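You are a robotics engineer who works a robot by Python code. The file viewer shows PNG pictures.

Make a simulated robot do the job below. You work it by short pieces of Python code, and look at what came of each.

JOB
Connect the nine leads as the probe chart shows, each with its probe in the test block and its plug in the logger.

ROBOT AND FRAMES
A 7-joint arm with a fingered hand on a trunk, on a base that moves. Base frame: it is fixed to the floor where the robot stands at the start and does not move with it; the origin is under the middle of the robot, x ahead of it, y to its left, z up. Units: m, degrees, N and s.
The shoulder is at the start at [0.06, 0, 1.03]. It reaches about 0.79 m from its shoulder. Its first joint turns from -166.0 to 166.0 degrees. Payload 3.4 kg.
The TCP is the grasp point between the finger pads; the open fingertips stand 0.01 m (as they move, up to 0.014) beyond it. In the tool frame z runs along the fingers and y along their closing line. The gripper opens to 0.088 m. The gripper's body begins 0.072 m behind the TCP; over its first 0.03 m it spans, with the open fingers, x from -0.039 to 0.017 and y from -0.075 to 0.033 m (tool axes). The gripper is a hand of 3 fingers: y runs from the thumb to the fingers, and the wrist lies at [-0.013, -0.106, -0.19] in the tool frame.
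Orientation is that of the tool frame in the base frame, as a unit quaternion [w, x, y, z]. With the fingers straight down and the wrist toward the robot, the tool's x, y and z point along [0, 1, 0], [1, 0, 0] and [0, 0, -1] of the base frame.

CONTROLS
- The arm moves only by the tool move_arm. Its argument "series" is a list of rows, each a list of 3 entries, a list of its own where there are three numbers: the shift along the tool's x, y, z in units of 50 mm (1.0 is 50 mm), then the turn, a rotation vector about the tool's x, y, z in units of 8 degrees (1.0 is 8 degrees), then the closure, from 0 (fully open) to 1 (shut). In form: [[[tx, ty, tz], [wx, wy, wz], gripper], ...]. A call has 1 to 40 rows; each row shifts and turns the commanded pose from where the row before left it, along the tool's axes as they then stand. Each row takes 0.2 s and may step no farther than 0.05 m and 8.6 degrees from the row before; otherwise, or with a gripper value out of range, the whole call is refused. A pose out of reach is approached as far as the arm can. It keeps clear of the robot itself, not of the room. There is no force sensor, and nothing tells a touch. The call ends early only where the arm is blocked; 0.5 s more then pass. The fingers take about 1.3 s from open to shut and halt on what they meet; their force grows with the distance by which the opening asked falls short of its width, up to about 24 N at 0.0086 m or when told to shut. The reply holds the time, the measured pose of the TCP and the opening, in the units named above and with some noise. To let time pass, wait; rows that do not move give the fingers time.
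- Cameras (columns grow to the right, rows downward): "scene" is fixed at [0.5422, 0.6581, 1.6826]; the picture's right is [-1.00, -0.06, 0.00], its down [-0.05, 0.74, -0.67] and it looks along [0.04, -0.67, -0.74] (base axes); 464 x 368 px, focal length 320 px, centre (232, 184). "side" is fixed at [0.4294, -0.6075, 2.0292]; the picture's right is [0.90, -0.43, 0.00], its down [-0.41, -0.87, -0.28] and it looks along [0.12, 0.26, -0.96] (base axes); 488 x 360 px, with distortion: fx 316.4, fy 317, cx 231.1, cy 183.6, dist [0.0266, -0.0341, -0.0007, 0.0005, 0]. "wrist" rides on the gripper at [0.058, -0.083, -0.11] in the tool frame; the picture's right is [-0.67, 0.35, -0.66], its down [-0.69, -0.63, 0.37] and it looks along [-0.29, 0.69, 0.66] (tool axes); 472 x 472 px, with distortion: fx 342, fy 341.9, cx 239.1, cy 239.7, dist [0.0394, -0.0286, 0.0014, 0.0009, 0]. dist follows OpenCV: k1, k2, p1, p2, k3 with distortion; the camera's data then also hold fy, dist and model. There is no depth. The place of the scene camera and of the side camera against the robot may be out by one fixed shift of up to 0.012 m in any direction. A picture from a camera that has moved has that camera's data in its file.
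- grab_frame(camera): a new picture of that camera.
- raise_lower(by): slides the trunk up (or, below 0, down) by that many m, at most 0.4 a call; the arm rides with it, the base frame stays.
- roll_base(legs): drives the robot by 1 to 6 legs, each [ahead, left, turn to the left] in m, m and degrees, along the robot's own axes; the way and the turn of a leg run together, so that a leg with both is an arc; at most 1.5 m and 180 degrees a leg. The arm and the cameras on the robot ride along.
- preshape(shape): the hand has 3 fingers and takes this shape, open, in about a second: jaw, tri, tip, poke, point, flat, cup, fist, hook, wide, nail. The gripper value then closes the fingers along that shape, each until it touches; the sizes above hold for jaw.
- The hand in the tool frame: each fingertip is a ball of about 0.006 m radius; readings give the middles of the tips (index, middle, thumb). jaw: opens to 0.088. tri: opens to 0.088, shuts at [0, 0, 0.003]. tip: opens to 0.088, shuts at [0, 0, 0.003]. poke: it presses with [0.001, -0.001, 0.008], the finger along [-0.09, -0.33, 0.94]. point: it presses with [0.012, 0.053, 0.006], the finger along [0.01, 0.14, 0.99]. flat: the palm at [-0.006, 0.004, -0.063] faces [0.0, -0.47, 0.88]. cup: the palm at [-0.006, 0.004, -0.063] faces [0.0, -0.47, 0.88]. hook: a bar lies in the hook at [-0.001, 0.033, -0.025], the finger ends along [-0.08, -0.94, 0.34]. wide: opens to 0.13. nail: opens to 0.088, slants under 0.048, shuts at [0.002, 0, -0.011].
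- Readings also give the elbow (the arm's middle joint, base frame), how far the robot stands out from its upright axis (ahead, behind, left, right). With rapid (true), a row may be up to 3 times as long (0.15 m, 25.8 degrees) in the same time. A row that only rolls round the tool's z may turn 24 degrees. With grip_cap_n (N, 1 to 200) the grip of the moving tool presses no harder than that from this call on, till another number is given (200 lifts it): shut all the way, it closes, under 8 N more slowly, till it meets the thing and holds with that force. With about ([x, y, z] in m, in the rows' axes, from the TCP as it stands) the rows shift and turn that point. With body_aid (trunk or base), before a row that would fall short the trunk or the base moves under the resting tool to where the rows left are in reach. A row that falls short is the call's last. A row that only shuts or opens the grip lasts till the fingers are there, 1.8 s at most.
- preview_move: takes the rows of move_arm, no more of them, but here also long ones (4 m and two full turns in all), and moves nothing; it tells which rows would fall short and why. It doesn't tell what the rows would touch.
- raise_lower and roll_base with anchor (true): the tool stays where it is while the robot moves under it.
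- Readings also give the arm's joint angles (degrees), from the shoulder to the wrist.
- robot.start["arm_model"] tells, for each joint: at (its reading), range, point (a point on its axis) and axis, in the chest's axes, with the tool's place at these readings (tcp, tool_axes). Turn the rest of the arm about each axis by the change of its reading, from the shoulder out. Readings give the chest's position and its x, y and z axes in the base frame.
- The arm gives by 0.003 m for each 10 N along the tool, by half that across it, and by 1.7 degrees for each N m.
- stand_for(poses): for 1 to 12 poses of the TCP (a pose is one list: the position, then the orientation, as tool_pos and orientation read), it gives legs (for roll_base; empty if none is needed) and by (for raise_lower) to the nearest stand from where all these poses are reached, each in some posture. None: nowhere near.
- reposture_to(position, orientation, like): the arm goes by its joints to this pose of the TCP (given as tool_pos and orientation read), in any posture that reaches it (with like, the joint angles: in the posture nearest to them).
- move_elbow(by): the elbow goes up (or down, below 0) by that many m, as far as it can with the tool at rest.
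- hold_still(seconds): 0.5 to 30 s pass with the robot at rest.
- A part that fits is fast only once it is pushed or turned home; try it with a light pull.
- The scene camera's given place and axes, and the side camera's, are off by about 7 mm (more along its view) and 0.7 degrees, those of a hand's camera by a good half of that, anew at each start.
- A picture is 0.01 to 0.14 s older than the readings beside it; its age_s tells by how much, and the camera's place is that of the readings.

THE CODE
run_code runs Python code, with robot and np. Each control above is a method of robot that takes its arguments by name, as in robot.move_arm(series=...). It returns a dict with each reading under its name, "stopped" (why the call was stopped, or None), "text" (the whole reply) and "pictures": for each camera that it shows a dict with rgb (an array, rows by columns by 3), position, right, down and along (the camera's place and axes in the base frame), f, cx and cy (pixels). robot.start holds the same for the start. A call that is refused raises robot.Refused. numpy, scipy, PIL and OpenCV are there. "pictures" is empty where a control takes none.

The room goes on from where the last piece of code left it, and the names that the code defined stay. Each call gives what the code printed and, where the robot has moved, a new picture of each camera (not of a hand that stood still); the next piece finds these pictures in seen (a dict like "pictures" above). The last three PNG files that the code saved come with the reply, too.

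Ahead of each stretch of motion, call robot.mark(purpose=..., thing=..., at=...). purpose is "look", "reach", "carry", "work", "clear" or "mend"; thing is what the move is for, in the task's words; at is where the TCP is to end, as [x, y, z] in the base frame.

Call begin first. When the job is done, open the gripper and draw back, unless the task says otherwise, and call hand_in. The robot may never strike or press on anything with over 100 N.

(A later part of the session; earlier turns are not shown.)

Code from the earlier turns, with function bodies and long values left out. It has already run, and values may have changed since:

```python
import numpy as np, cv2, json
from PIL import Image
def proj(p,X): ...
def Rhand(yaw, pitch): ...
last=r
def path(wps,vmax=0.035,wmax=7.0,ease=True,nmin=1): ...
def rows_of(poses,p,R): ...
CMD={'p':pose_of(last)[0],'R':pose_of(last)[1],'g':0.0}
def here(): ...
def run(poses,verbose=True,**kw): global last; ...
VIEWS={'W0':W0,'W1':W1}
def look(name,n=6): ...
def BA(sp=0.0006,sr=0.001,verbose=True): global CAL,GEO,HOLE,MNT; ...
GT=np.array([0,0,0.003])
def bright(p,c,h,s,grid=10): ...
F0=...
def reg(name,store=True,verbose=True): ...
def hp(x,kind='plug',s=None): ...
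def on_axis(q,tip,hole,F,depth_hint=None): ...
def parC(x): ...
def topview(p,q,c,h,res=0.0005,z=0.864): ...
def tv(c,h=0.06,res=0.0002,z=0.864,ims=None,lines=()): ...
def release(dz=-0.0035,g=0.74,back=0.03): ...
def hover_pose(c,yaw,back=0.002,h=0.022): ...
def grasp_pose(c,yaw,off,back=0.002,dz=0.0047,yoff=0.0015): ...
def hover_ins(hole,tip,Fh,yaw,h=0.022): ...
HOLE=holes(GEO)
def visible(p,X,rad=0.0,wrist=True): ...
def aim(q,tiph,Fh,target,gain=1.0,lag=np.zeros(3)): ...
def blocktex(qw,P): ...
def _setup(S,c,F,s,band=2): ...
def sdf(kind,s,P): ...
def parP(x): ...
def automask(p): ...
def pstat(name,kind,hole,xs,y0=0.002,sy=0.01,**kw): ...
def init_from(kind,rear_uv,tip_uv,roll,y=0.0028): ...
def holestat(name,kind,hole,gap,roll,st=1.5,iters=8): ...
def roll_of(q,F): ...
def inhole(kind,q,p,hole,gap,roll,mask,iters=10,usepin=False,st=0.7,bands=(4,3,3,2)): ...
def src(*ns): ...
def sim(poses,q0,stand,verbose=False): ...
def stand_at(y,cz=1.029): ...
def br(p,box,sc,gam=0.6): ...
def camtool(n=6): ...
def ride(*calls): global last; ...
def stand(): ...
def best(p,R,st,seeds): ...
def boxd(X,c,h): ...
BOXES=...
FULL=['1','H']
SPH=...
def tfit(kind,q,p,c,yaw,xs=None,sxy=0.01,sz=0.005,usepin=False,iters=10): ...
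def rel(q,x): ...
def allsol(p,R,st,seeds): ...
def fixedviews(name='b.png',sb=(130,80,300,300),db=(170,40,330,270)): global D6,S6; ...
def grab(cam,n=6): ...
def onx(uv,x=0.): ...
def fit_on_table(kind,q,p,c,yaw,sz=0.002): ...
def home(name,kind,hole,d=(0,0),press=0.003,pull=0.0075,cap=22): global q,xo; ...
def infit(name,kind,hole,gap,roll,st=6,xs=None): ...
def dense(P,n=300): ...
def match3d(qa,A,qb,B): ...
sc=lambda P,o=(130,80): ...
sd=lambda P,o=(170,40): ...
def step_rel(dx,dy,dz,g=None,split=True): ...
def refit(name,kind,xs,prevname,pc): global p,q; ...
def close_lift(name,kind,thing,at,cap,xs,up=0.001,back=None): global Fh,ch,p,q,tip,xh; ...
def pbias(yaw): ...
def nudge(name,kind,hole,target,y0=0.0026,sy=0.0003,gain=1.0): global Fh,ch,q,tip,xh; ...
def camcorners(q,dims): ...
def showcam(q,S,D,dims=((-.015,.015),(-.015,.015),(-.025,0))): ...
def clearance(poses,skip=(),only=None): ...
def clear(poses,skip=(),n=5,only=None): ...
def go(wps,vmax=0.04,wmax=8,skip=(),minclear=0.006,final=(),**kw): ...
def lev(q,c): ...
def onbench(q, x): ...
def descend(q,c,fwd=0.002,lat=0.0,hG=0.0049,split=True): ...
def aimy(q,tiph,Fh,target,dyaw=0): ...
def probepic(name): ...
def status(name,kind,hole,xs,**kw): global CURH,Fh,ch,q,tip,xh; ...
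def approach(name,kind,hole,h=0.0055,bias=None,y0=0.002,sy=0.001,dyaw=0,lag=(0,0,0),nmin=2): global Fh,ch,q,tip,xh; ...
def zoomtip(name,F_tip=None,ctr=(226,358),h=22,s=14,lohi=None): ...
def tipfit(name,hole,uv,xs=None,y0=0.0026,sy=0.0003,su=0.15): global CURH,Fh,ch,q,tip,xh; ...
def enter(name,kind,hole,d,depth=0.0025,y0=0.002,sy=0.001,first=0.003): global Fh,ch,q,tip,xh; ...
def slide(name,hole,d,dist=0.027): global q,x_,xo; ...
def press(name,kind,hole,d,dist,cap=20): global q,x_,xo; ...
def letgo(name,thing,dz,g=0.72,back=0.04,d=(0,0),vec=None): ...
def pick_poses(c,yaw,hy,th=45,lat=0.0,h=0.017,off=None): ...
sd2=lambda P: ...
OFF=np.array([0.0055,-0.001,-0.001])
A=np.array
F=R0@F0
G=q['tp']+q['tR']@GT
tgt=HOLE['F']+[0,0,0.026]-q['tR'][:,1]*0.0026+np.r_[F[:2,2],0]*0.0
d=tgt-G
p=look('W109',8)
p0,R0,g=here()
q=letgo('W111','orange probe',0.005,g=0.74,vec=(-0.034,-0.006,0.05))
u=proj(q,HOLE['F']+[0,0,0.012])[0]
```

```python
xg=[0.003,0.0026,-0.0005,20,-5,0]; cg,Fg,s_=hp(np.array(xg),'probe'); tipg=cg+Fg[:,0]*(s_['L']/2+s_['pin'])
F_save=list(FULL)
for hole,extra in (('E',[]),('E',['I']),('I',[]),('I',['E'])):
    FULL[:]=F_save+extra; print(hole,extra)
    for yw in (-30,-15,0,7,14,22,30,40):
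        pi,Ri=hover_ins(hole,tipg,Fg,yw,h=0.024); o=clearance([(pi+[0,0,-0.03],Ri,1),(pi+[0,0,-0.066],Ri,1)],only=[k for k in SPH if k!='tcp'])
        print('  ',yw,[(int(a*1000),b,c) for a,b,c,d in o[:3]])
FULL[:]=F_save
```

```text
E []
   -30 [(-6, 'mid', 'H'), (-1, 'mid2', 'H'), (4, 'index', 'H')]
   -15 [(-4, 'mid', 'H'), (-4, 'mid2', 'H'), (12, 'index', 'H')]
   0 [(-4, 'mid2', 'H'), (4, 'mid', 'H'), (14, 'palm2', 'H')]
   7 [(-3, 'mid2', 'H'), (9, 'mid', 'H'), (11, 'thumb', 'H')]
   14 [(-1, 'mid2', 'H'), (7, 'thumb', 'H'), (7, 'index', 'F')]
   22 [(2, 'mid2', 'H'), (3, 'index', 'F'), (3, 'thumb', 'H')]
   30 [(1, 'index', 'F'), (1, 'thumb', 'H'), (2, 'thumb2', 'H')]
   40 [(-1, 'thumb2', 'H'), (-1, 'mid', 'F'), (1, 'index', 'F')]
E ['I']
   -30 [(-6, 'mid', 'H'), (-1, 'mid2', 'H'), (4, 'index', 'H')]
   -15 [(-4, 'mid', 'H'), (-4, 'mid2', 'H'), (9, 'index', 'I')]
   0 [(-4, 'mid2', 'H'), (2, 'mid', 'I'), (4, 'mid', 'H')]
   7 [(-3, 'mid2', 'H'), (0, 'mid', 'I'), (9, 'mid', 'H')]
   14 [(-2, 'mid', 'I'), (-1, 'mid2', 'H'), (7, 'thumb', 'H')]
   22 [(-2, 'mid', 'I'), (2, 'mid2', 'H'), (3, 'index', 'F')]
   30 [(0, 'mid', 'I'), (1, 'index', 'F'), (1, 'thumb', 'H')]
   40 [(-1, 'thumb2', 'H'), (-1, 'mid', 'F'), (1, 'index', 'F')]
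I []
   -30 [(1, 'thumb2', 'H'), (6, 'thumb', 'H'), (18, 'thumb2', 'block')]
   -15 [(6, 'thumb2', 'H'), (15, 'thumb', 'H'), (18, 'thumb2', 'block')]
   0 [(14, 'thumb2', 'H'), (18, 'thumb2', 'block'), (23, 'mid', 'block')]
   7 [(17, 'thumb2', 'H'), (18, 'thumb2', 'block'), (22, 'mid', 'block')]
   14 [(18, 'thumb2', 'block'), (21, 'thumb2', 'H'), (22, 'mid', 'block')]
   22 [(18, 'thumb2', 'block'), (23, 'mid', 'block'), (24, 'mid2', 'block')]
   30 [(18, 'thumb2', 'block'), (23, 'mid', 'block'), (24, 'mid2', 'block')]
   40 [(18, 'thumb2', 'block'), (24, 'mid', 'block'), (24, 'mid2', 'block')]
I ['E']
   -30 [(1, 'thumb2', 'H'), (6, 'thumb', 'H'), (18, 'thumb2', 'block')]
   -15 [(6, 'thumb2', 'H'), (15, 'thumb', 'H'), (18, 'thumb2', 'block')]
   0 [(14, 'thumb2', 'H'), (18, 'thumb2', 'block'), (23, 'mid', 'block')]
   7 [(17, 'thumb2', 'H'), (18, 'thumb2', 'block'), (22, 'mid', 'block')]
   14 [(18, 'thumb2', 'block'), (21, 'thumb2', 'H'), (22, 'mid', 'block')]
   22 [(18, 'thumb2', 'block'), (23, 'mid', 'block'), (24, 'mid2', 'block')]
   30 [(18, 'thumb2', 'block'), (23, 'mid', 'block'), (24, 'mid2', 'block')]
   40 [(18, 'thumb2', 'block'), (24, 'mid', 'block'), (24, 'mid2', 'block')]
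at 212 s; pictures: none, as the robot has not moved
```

```python
S6=grab('scene',14); D6=grab('side',14)
def gridpic(p,box,sc):
    a=br(p,box,sc,0.8).copy()
    for x in range((box[0]//5+1)*5,box[2],5):
        X=int((x-box[0]+0.5)*sc); cv2.putText(a,str(x),(X-12,10),0,0.35,(255,255,0),1)
        for y in range((box[1]//5+1)*5,box[3],5): cv2.circle(a,(X,int((y-box[1]+0.5)*sc)),1,(255,0,255),-1)
    for y in range((box[1]//5+1)*5,box[3],5): cv2.putText(a,str(y),(0,int((y-box[1]+0.5)*sc)+4),0,0.35,(255,255,0),1)
    return a
Image.fromarray(np.hstack([gridpic(S6,(172,145,222,195),17),gridpic(D6,(215,92,265,142),17)])).save('b.png')
Image.fromarray(np.hstack([bright(VIEWS['W111'],(262,392),80,5),bright(VIEWS['W108'],(270,392),80,5)])).save('a.png')
print(CAL['W111']['position'],CAL['W108']['position'],proj(CAL['S'],HOLE['I']),proj(CAL['D'],HOLE['I']))
```

```text
[ 0.6687 -0.0204  1.116 ] [ 0.6783 -0.0188  1.0867] [[191.7766 170.5269]] [[243.7559 117.5014]]
at 212 s; pictures: b.png, a.png
```

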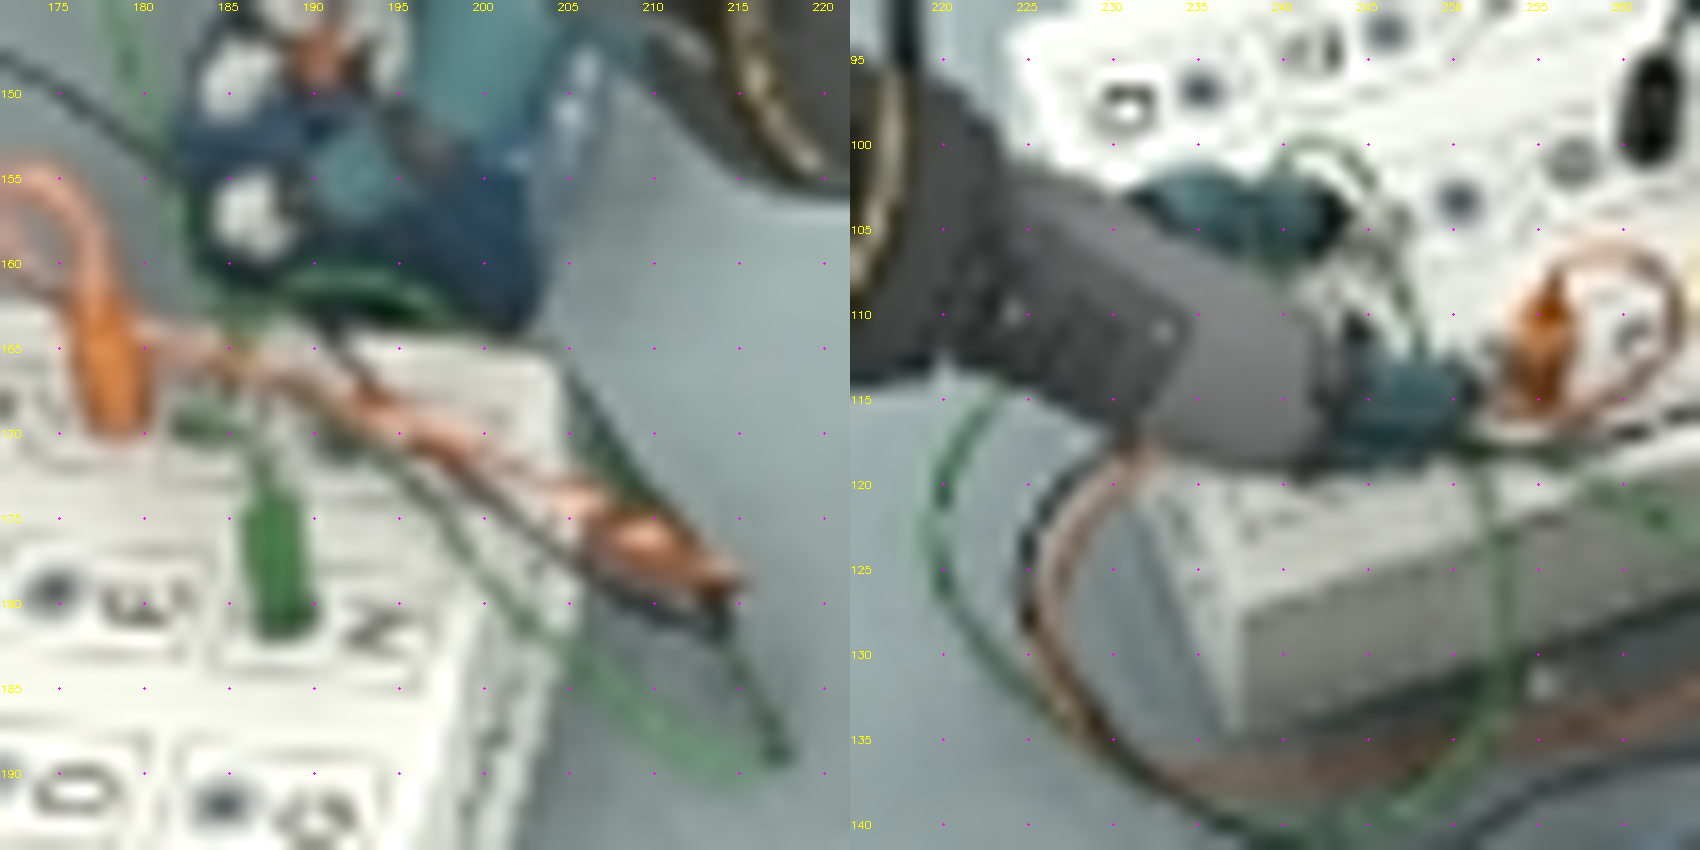

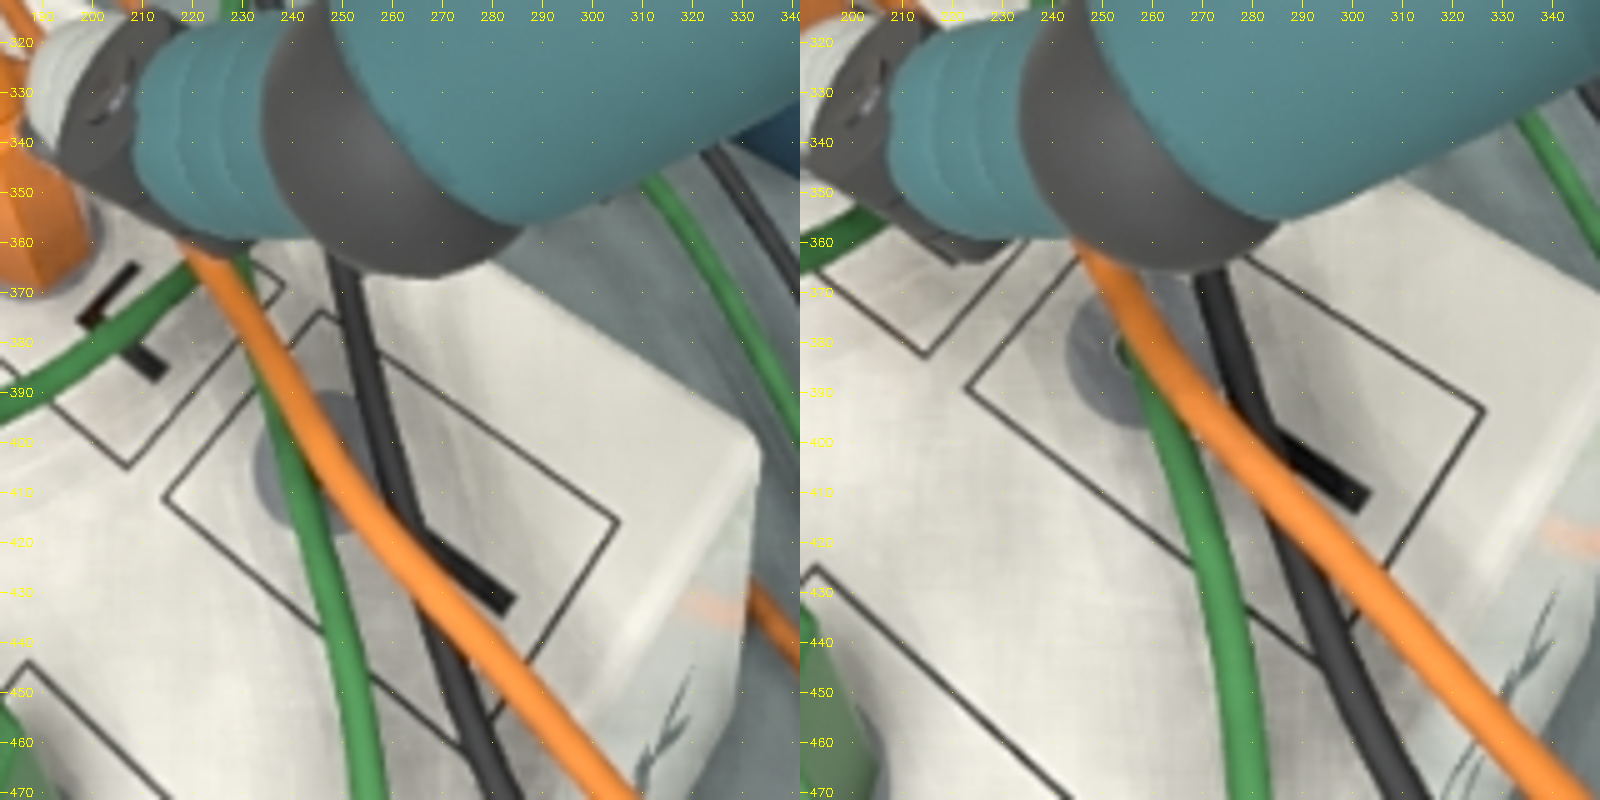

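```python
C_={'orange':([(220,362),(235,385),(247,403),(258,419),(272,434),(290,453),(305,470)],[(181,164.8),(186,166),(190,167.5),(195,169.5),(200,171.5),(205,174.3),(210,176.5)],[(246,360),(256,377),(268,393),(285,410),(310,435),(345,470)]),
'black':([(250,363),(256,390),(262,415),(270,440),(282,470)],[(188,161),(190.5,164),(193,167),(197,171),(200,174),(204,177),(208,180)],[(271,365),(277,390),(288,420),(297,445),(310,470)]),
'green':([(229,365),(234,385),(240,405),(246,425),(252,450),(255,470)],[(184.5,163),(186,166),(190,169.3),(193,170.7),(197,174),(200,178),(203,181.5)],[(257,382),(265,403),(273,425),(277,450),(280,470)])}
for k,(w,s,w2) in C_.items():
    print(k,[[((np.array(t)-HOLE['I'])*1000).round(0).tolist() for t in o][0] for o in match3d(CAL['W111'],w,CAL['S'],np.array(s)+[0,0])])
```

```text
orange [[21.0, -7.0, 15.0], [5.0, 0.0, 15.0], [-5.0, 4.0, 14.0], [-14.0, 8.0, 14.0], [-23.0, 9.0, 11.0], [-33.0, 10.0, 6.0], [-41.0, 11.0, 1.0]]
black [[4.0, -14.0, 18.0], [-5.0, -4.0, 13.0], [-14.0, 4.0, 11.0], [-22.0, 11.0, 7.0], [-32.0, 17.0, 1.0]]
green [[19.0, -11.0, 7.0], [10.0, -3.0, 6.0], [-1.0, 5.0, 8.0], [-10.0, 12.0, 11.0], [-18.0, 20.0, 11.0], [-24.0, 26.0, 10.0]]
at 212 s; pictures: none, as the robot has not moved
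```

```python
D_={'green':([(223,115),(220.5,118.5),(219.5,123),(221,128),(225,132.5)],[(197,174),(200,178),(203,181.5),(207,185),(211,188),(215,189.5),(217.5,189),(216,185),(214,181),(209,173),(205,167)]),
'black':([(230,118),(226,121),(225,126),(226,131),(229,136)],[(197,171),(200,174),(204,177),(208,180),(213,181.3),(214,180),(209,173),(205,167)]),
'orange':([(232,118.5),(228,121),(226.2,126),(227,131),(230,136)],[(195,169.5),(200,171.5),(205,174.3),(210,176.5),(214.5,179),(212,179),(207,176)])}
for k,(d_,s) in D_.items():
    print(k); [print('  ',o) for o in match3d(CAL['D'],d_,CAL['S'],np.array(s,float))]
print(CMD['R'].round(3), np.degrees(np.arcsin(-CMD['R'][2,2])))
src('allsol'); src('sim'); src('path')
```

```text
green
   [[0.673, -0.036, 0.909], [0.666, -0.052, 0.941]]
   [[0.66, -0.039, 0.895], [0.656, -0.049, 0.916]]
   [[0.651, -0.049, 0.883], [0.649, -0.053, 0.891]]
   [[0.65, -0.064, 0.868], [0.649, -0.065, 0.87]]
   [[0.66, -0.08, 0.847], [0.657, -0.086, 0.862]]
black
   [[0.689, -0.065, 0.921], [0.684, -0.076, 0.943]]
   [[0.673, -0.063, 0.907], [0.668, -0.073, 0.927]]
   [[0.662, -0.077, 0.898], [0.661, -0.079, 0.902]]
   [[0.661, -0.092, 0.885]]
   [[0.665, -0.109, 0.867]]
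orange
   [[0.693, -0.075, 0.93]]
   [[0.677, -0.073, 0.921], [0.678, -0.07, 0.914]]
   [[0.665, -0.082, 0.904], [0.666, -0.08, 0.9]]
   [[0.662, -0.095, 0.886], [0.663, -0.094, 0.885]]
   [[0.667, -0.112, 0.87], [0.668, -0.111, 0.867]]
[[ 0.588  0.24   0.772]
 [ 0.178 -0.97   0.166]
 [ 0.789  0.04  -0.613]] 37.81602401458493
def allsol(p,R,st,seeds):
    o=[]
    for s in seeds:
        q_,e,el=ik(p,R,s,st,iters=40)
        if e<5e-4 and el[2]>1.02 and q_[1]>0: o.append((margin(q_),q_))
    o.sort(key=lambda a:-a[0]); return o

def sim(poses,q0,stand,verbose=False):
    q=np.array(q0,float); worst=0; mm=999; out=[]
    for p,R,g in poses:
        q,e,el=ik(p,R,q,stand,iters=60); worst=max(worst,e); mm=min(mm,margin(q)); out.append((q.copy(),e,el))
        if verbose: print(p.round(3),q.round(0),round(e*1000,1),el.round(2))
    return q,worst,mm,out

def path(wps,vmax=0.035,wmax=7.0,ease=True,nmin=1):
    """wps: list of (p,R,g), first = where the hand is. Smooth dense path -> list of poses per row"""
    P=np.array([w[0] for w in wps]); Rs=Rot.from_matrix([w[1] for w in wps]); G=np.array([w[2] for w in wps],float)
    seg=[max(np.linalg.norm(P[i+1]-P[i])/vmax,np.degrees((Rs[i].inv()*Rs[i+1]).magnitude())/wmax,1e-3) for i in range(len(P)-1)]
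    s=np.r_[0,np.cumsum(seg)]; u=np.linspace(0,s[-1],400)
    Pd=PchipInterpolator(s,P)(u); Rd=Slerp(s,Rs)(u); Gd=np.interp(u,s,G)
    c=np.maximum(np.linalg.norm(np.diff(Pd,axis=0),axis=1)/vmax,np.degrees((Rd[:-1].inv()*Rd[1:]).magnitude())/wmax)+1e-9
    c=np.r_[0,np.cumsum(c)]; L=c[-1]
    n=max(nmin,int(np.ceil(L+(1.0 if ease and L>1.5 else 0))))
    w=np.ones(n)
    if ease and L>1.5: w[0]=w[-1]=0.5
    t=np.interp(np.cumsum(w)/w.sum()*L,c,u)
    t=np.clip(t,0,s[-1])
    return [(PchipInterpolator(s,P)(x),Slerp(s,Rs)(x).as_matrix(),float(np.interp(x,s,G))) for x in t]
at 212 s; pictures: none, as the robot has not moved
```

```python
Rs_=Rhand(-5,50)
wps=[(A((0.70,-0.070,0.995)),Rhand(3,45),0.45),(A((0.675,-0.058,0.955)),Rs_,0.25),(A((0.683,-0.058,0.918)),Rs_,0.25)]
wp2=[(A((0.677,-0.122,0.914)),Rs_,0.6),(A((0.668,-0.19,0.889)),Rs_,0.7)]
ps=path([here()]+wps,vmax=0.03); ps2=path([wps[-1]]+wp2,vmax=0.02)
clear(ps+ps2); 
for p_,R_,g_ in (ps+ps2)[::2]:
    w=0.088*(1-g_)/2+0.006; print(p_.round(3),[int(1000*(boxd(A([p_+OFF+R_@[0,s*w,0.002]]),*BOXES[b])[0]-0.006)) for s in(-1,1) for b in('block','logger')])
print(robot.preview_move(series=rows_of(ps+ps2,CMD['p'],CMD['R']))['text'][:300]); _=sim((ps+ps2)[::3],last['joint angles'],stand(),True)
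```

```text
clear mm: [(11, 'tcp', 'block', 7), (21, 'thumb2', 'block', 7), (21, 'tcp', 'table', 13), (31, 'index', 'block', 6), (32, 'thumb2', 'table', 13)]
[ 0.73  -0.088  1.   ] [62, 140, 64, 112]
[ 0.689 -0.064  0.986] [50, 166, 49, 111]
[ 0.678 -0.058  0.932] [12, 163, 11, 92]
[ 0.682 -0.068  0.918] [6, 149, 6, 81]
[ 0.679 -0.107  0.916] [6, 103, 17, 57]
[ 0.674 -0.145  0.909] [10, 66, 48, 40]
[ 0.669 -0.181  0.894] [43, 44, 82, 40]
every row is in reach
fingertips at the last pose, as now bent (base frame): [[0.671, -0.208, 0.885], [0.64, -0.185, 0.914], [0.673, -0.172, 0.886]]
[ 0.73  -0.088  1.   ] [-68.  52. -75. 123. -25. -11. 143.] 0.0 [0.35 0.17 1.25]
[ 0.676 -0.058  0.961] [-77.  48. -69. 124. -21.  16. 147.] 0.0 [0.32 0.18 1.27]
[ 0.682 -0.068  0.918] [-70.  55. -63. 121. -18.  12. 150.] 0.0 [0.34 0.18 1.24]
[ 0.677 -0.126  0.913] [-62.  56. -64. 123. -20.   3. 147.] 0.0 [0.37 0.17 1.23]
[ 0.669 -0.181  0.894] [-52.  61. -62. 123. -21.  -7. 147.] 0.0 [0.41 0.15 1.21]
at 212 s; pictures: scene, wrist, side
```

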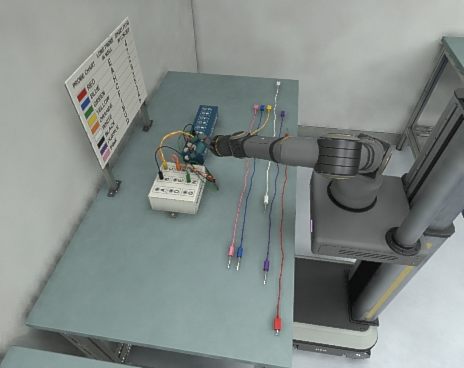

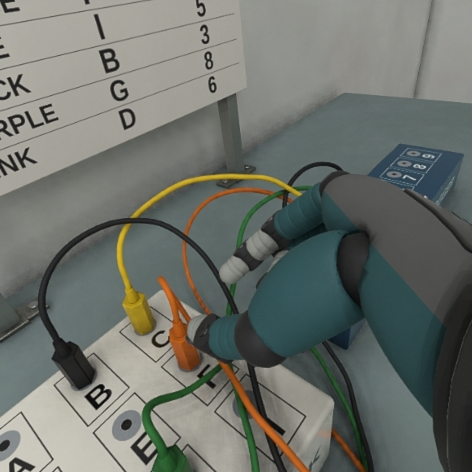

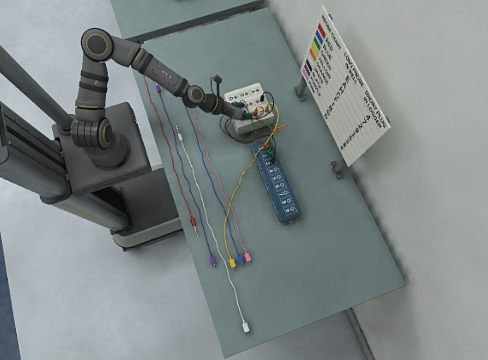

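```python
robot.mark(purpose='reach',thing='cords lying across well I',at=[0.683,-0.058,0.918])
run(ps,grip_cap_n=8)
p=look('W112',8); q=reg('W112')
Image.fromarray(bright(p,(236,300),170,3)).save('a.png')
```

```text
[6 rows] t=214.0 stop=None pos=[ 0.6864 -0.0576  0.9167] err_mm=[ 3.4  0.4 -1.3] err_deg=[ 0.15  0.18 -0.07] gap=0.0662 J=[-70.1, 54.9, -61.6, 119.1, -18.6, 14.2, 150.6] cz=1.101
W112 cam in tool [ 0.0589 -0.0826 -0.1096] rot diff [-0.03  0.11  0.07]
W112 reg 11 feats {} d [1.4 0.5 0.8] [0.01 0.01 0.05] sd [0.1 0.1 0.2] tp-cmd [ 5.4  0.4 -0.3]
at 214 s; pictures: scene, wrist, side, a.png
```

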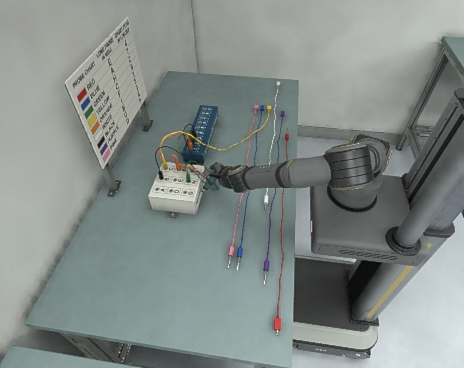

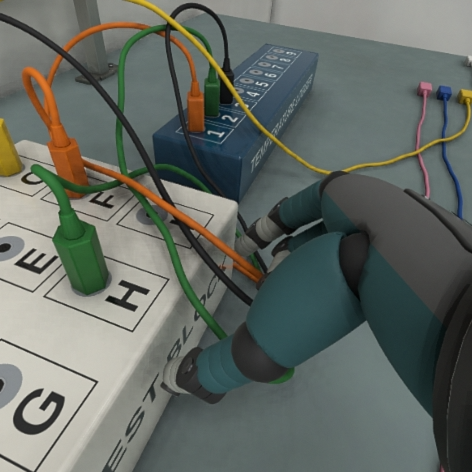

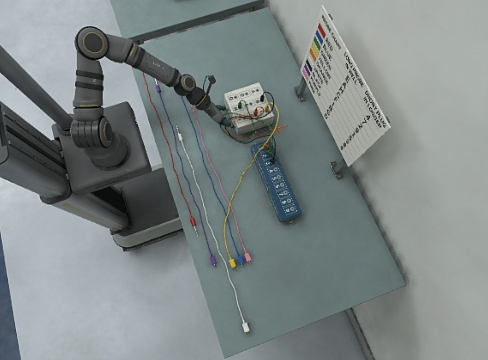

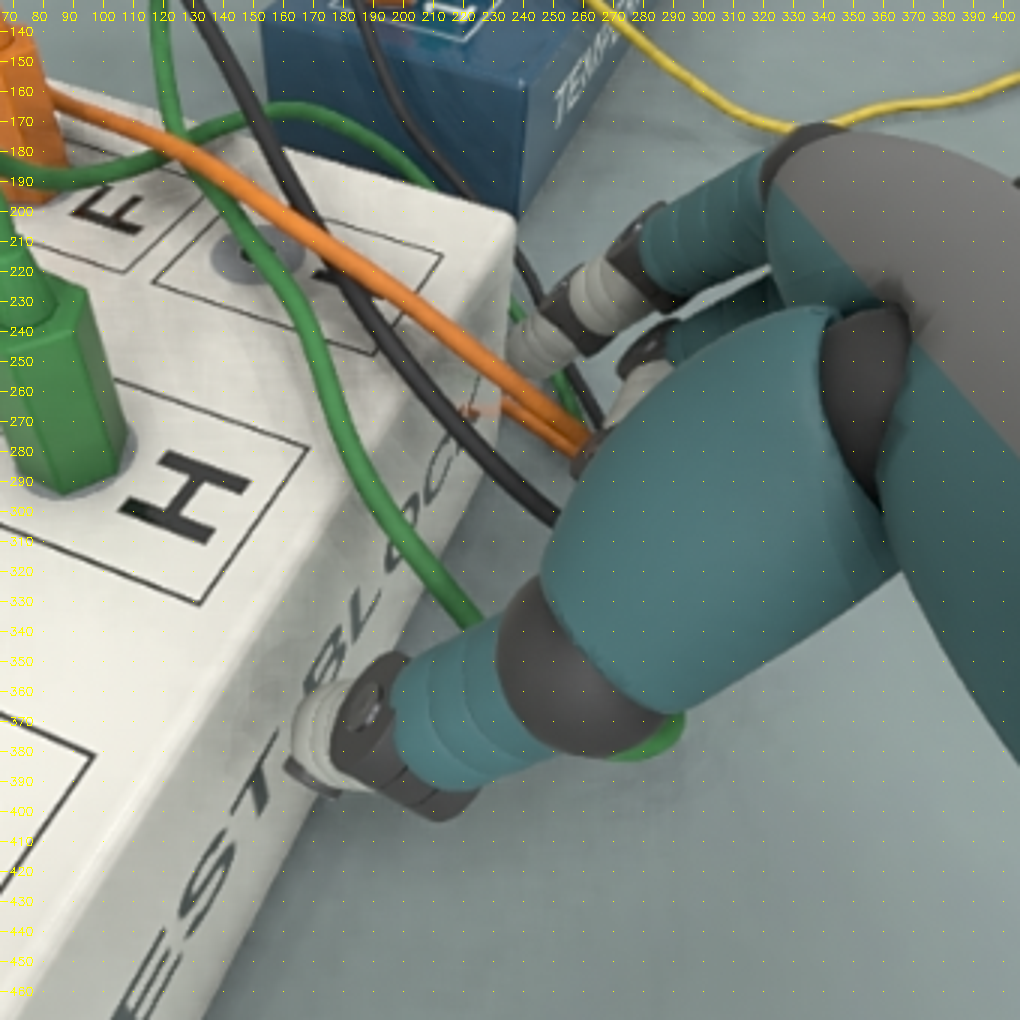

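```python
robot.mark(purpose='work',thing='lay the cords aside, clear of well I',at=[0.668,-0.19,0.889])
go([(A((0.681,-0.072,0.912)),Rs_,0.35),(A((0.677,-0.122,0.908)),Rs_,0.62),(A((0.668,-0.19,0.889)),Rs_,0.72)],vmax=0.02)
p=look('W113',8)
fixedviews('b.png',sb=(140,105,250,215),db=(205,75,315,185))
```

```text
clear mm: [(12, 'tcp', 'block', 2), (21, 'thumb2', 'block', 3), (21, 'tcp', 'table', 7), (30, 'index', 'block', 1), (32, 'thumb2', 'table', 7)]
[8 rows] t=216.4 stop=None pos=[ 0.6703 -0.1911  0.8874] err_mm=[ 2.3 -1.1 -1.6] err_deg=[ 0.15  0.33 -0.07] gap=0.0253 J=[-49.6, 61.8, -61.0, 121.6, -19.1, -8.2, 143.9] cz=1.101
W113 cam in tool [ 0.0589 -0.0855 -0.1087] rot diff [-0.07  0.07  0.12]
at 216 s; pictures: scene, wrist, side, b.png
```

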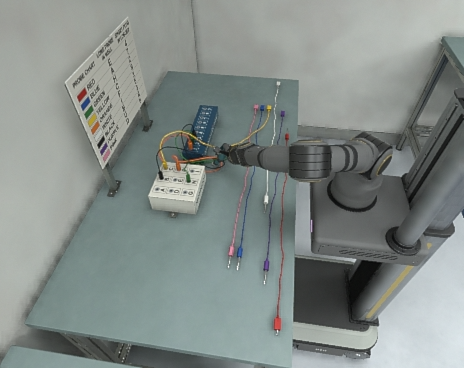

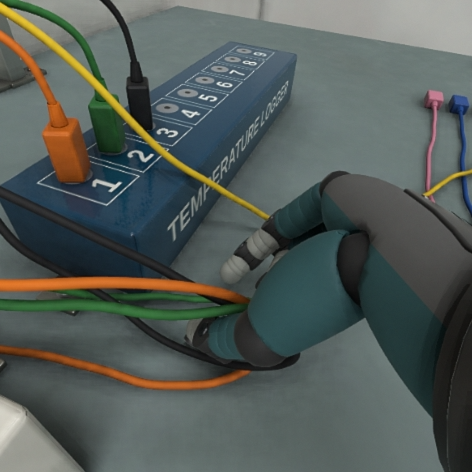

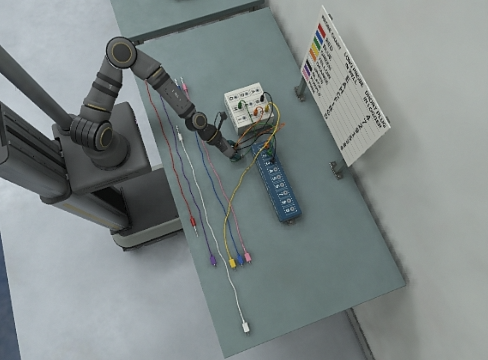

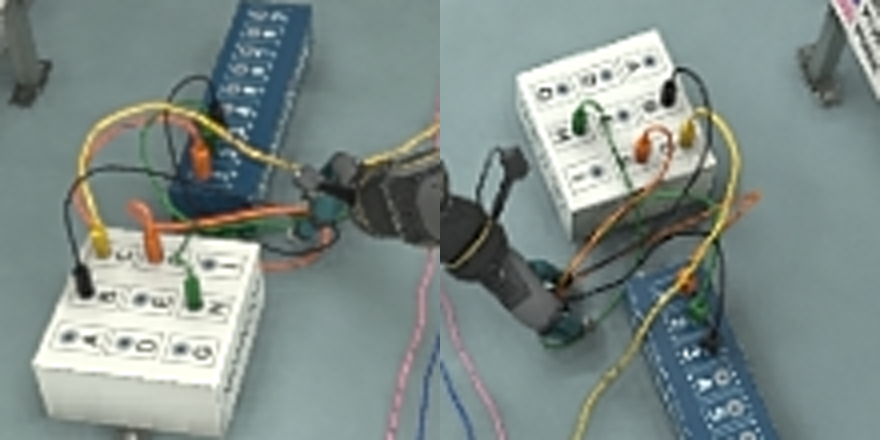

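```python
S6=grab('scene',12); D6=grab('side',12)
Image.fromarray(tv((0.487,-0.02),h=0.07,res=0.0002,z=0.866,ims=(S6,D6))).save('a.png')
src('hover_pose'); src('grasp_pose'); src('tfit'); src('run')
```

```text
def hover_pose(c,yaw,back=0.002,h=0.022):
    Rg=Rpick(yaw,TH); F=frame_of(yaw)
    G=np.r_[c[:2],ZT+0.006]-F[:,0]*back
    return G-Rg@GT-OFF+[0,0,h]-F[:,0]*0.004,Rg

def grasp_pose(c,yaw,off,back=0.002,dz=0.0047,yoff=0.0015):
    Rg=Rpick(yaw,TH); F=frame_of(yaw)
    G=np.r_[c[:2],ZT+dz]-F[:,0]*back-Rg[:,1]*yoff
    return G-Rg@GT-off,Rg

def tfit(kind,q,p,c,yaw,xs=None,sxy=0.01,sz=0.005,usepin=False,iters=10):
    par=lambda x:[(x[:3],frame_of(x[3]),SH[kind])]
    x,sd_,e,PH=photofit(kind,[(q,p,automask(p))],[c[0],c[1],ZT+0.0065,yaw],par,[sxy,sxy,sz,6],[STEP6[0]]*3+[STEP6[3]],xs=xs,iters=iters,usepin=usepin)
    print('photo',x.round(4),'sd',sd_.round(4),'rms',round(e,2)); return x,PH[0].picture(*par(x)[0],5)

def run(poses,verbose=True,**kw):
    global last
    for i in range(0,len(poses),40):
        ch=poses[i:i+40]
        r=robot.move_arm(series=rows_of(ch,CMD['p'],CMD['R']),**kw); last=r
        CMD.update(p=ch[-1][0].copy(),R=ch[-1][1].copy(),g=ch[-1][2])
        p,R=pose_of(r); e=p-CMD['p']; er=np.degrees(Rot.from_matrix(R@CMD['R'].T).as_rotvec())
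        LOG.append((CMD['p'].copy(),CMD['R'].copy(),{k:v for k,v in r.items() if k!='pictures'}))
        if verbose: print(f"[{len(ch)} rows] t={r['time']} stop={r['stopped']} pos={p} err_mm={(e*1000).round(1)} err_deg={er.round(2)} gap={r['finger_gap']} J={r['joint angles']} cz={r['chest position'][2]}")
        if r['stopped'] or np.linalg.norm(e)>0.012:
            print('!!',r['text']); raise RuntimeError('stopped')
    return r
at 216 s; pictures: a.png
```

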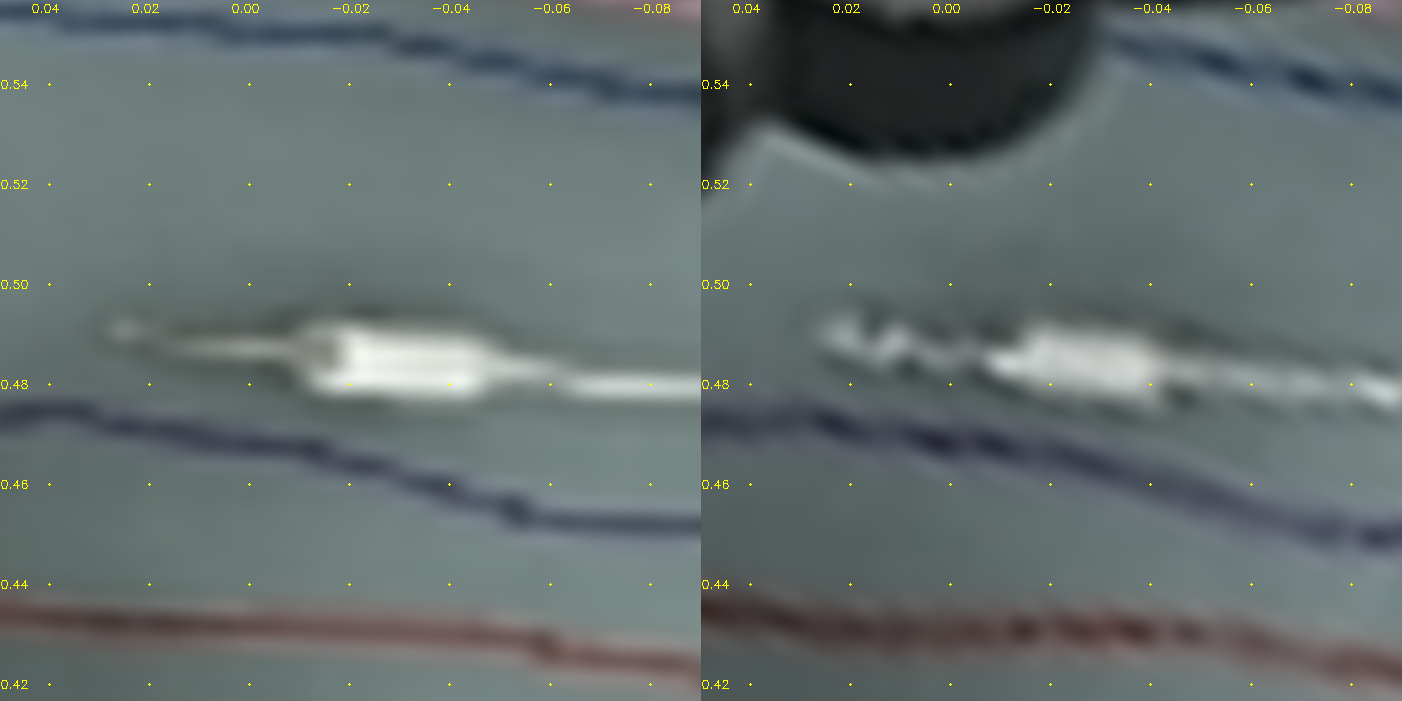

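```python
c=A([0.4835,-0.026]); yaw=85
ph,pg,Rg=pick_poses(c,yaw,85,lat=0.002,h=0.017)
p0,R0,g=here(); p1=p0+[-0.022,0.006,0.012]
robot.mark(purpose='clear',thing='cords laid aside',at=list(p1))
wps=[(p1,R0,0.6),(A((0.60,-0.16,0.945)),Rhand(-22,62),0.7),(A((0.535,-0.085,0.965)),Rhand(-65,102),0.77),(ph+[0,-0.012,0.025],Rg,0.77),(ph,Rg,0.77)]
ps=path([here()]+wps,vmax=0.04,wmax=8); clear(ps); _=sim(ps[::3]+[(pg,Rg,1)],last['joint angles'],stand(),True)
print(robot.preview_move(series=rows_of(ps+[(pg,Rg,0.77)],CMD['p'],CMD['R']))['text'][:300])
```

```text
clear mm: [(17, 'tcp', 'table', 17), (28, 'thumb2', 'table', 17), (36, 'index', 'table', 17), (41, 'thumb', 'table', 17), (47, 'mid2', 'table', 17)]
[ 0.651 -0.186  0.898] [-54.  60. -64. 127. -19. -10. 144.] 0.0 [0.4  0.15 1.22]
[ 0.597 -0.158  0.946] [-60.  37. -65. 125. -22.  30. 139.] 0.0 [0.34 0.11 1.3 ]
[ 0.569 -0.127  0.958] [-50.  31. -56. 113.  -9.  59. 131.] 0.0 [0.35 0.08 1.31]
[ 0.545 -0.096  0.964] [-39.  36. -50. 102.   5.  82. 127.] 0.0 [0.38 0.07 1.3 ]
[ 0.513 -0.072  0.959] [-29.  37. -47. 101.  17.  94. 124.] 0.0 [0.4  0.04 1.29]
[ 0.482 -0.052  0.924] [-16.  42. -42. 108.  31.  97. 117.] 0.0 [0.42 0.01 1.28]
[ 0.48  -0.029  0.868] [-12.  51. -36. 107.  40.  93. 114.] 0.0 [0.45 0.   1.24]
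every row is in reach
fingertips at the last pose, as now bent (base frame): [[0.466, -0.026, 0.866], [0.483, -0.052, 0.9], [0.501, -0.03, 0.867]]
at 216 s; pictures: scene, wrist, side
```

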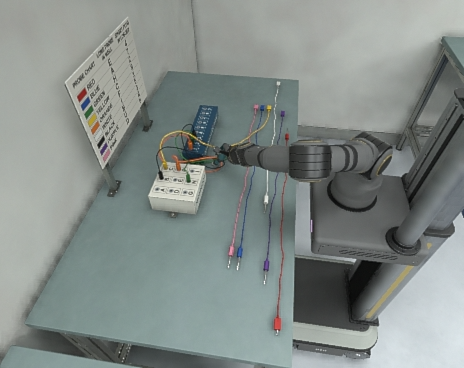

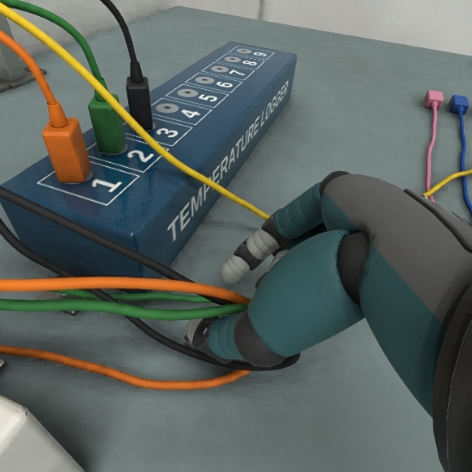

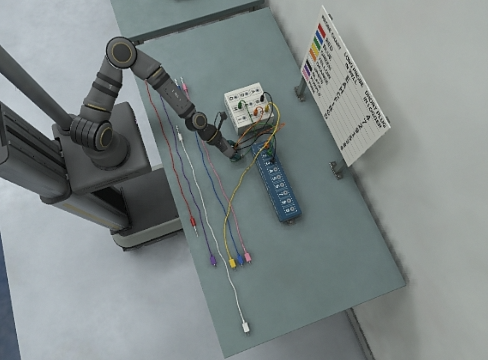

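```python
p0,R0,g=here()
robot.mark(purpose='clear',thing='cords laid aside',at=[0.63,-0.172,0.945])
go([(p0+[-0.008,0.004,0.012],R0,0.55),(A((0.63,-0.172,0.945)),Rhand(-15,60),0.5)],vmax=0.025)
fixedviews('b.png',sb=(140,105,250,215),db=(205,75,315,185))
```

```text
clear mm: [(31, 'tcp', 'table', 0), (42, 'thumb2', 'table', 0), (49, 'mid', 'table', 0), (51, 'mid2', 'table', 0), (53, 'tcp', 'logger', 0)]
[4 rows] t=217.7 stop=None pos=[ 0.6319 -0.1729  0.9456] err_mm=[ 1.9 -0.9  0.6] err_deg=[ 0.4   0.25 -0.13] gap=0.0431 J=[-52.9, 37.2, -60.7, 122.6, -30.4, 21.5, 140.6] cz=1.1001
at 218 s; pictures: scene, wrist, side, b.png
```

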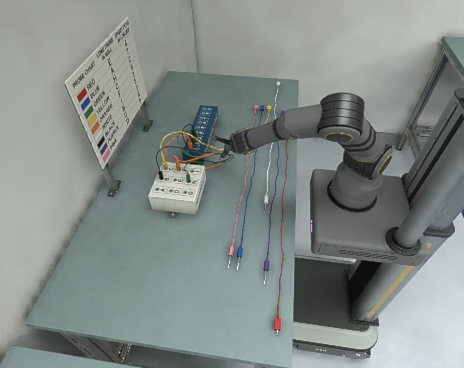

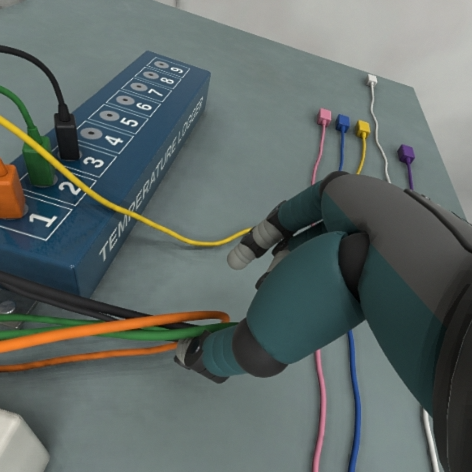

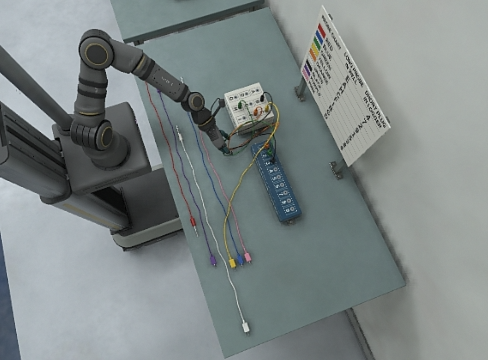

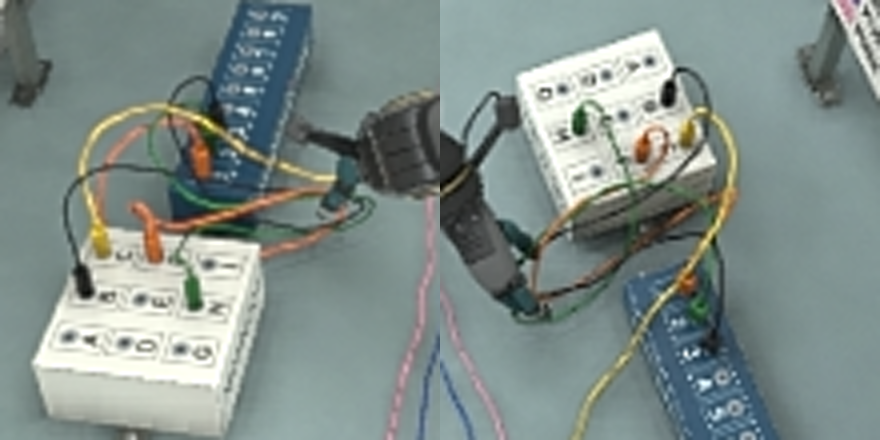

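```python
p=look('W114',10); q=reg('W114')
Image.fromarray(bright(p,(200,320),110,5)).save('a.png')
S6=grab('scene',12); D6=grab('side',12)
Image.fromarray(np.hstack([gridpic(S6,(175,125,245,195),12),gridpic(D6,(205,105,275,175),12)])).save('b.png')
print(last['text'])
```

```text
W114 cam in tool [ 0.0578 -0.0848 -0.1091] rot diff [ 0.3  -0.09  0.1 ]
W114 reg 12 feats {'t0': 1.21} d [ 2.  -0.6  0.1] [0.05 0.01 0.03] sd [0.3 0.3 0.5] tp-cmd [ 5.  -0.4  0.2]
time: 217.7
tool_pos: [0.6319, -0.1729, 0.9456]
orientation: [0.031, 0.958, -0.128, 0.254]
finger_gap: 0.0431
shape: tip
fingertips: [[0.0001, 0.0268, 0.003], [-0.007, -0.0028, -0.0391], [-0.0006, -0.0282, 0.0019]]
joint angles: [-52.9, 37.2, -60.7, 122.6, -30.4, 21.5, 140.6]
elbow: [0.3596, 0.1019, 1.3003]
joints allow a turn about the tool's z of: [150.0, -140.0]
trunk travel left (down, up): [-0.573, 0.017]
robot x, y, heading: [0.1597, 0.0019, -5.0]
stands out: [0.505, 0.271, 0.25, 0.253]
chest position: [0.1628, -0.0, 1.1001]
chest axes: [[0.9962, -0.087, 0.0003], [0.087, 0.9962, -0.0007], [-0.0002, 0.0007, 1.0]]
at 218 s; pictures: a.png, b.png
```

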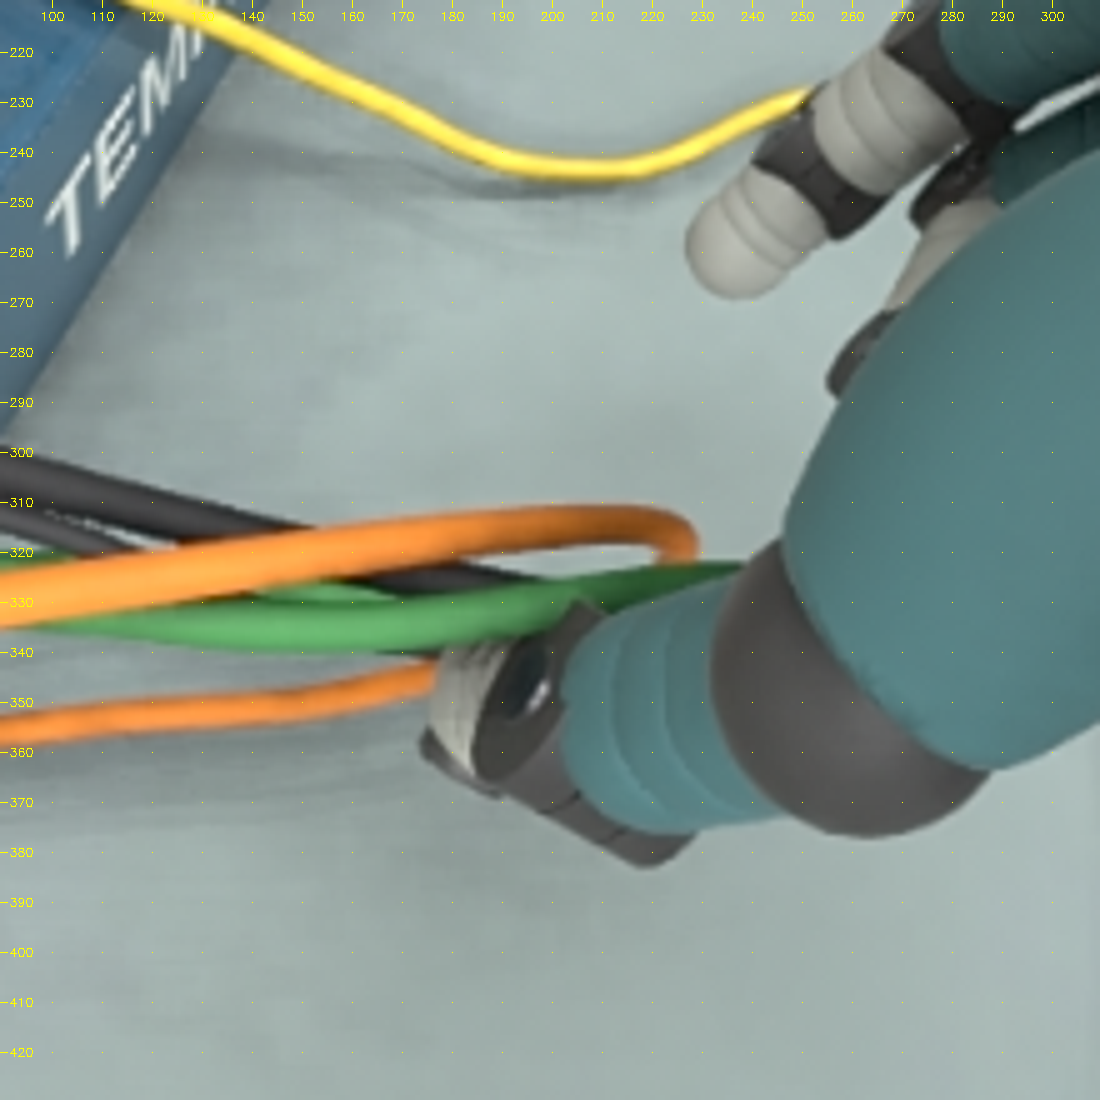

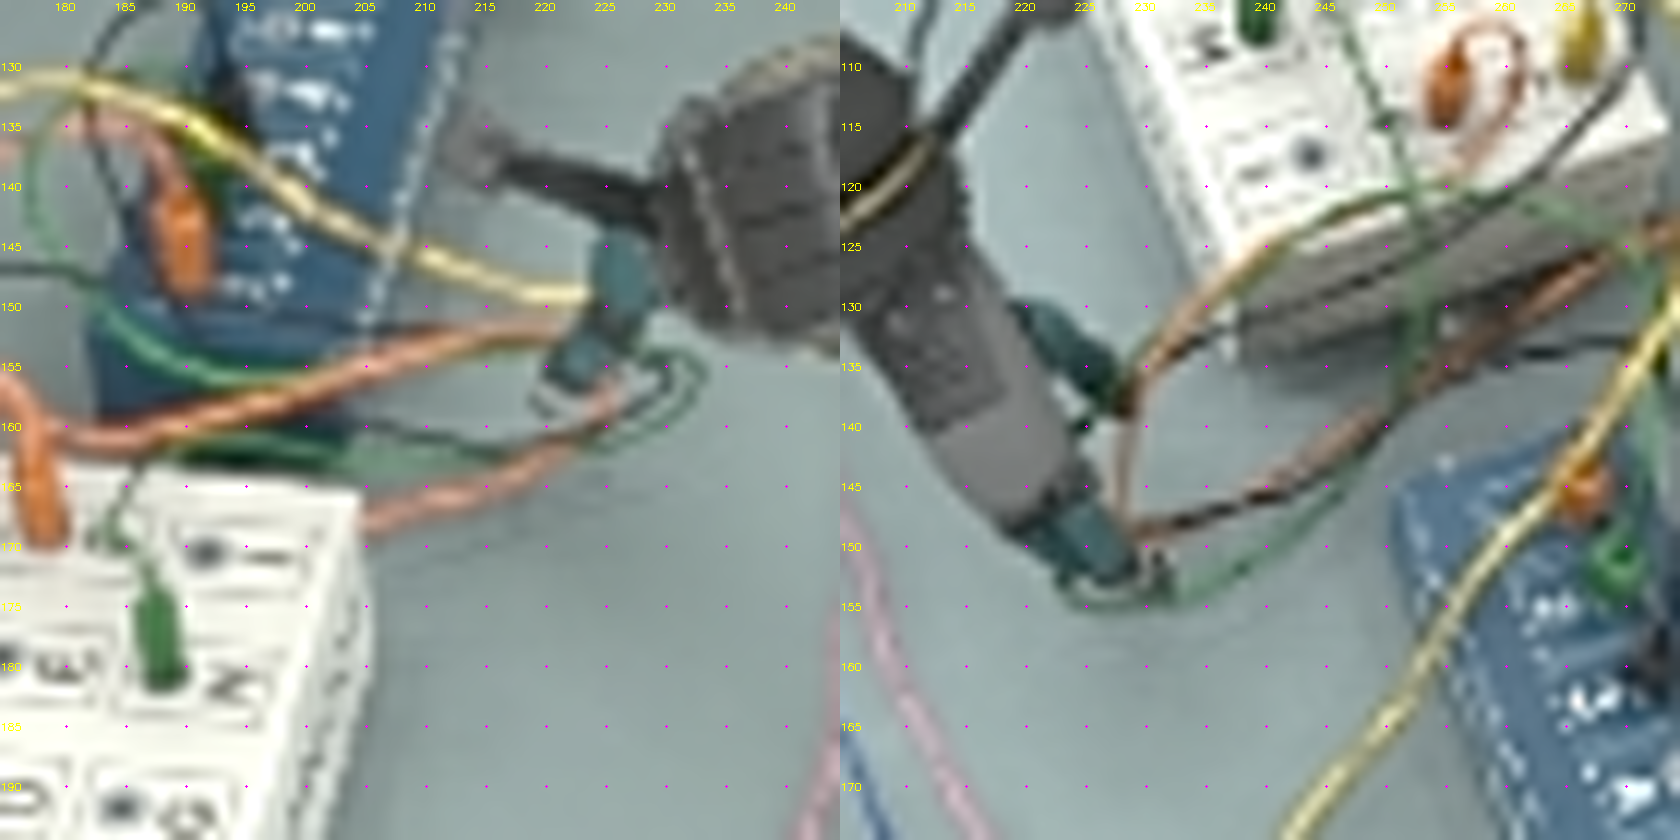

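```python
Rl=Rhand(-15,62)
robot.mark(purpose='mend',thing='cords still leaning on the thumb: lay them on the bench',at=[0.632,-0.125,0.876])
go([(A((0.636,-0.172,0.885)),Rl,0.5),(A((0.634,-0.155,0.875)),Rl,0.35),(A((0.632,-0.125,0.875)),Rl,0.1)],vmax=0.02)
p=look('W115',8)
fixedviews('b.png',sb=(140,105,250,215),db=(205,75,315,185))
```

```text
clear mm: [(7, 'tcp', 'table', 4), (20, 'thumb2', 'table', 4), (33, 'mid', 'table', 4), (34, 'mid2', 'table', 4), (34, 'index', 'table', 4)]
[7 rows] t=219.7 stop=None pos=[ 0.6308 -0.1253  0.8743] err_mm=[-1.2 -0.3 -0.7] err_deg=[ 0.28  0.28 -0.23] gap=0.0798 J=[-53.9, 49.4, -52.0, 120.2, -22.9, 20.4, 146.8] cz=1.1001
W115 cam in tool [ 0.06   -0.0829 -0.1104] rot diff [0.08 0.   0.05]
at 220 s; pictures: scene, wrist, side, b.png
```

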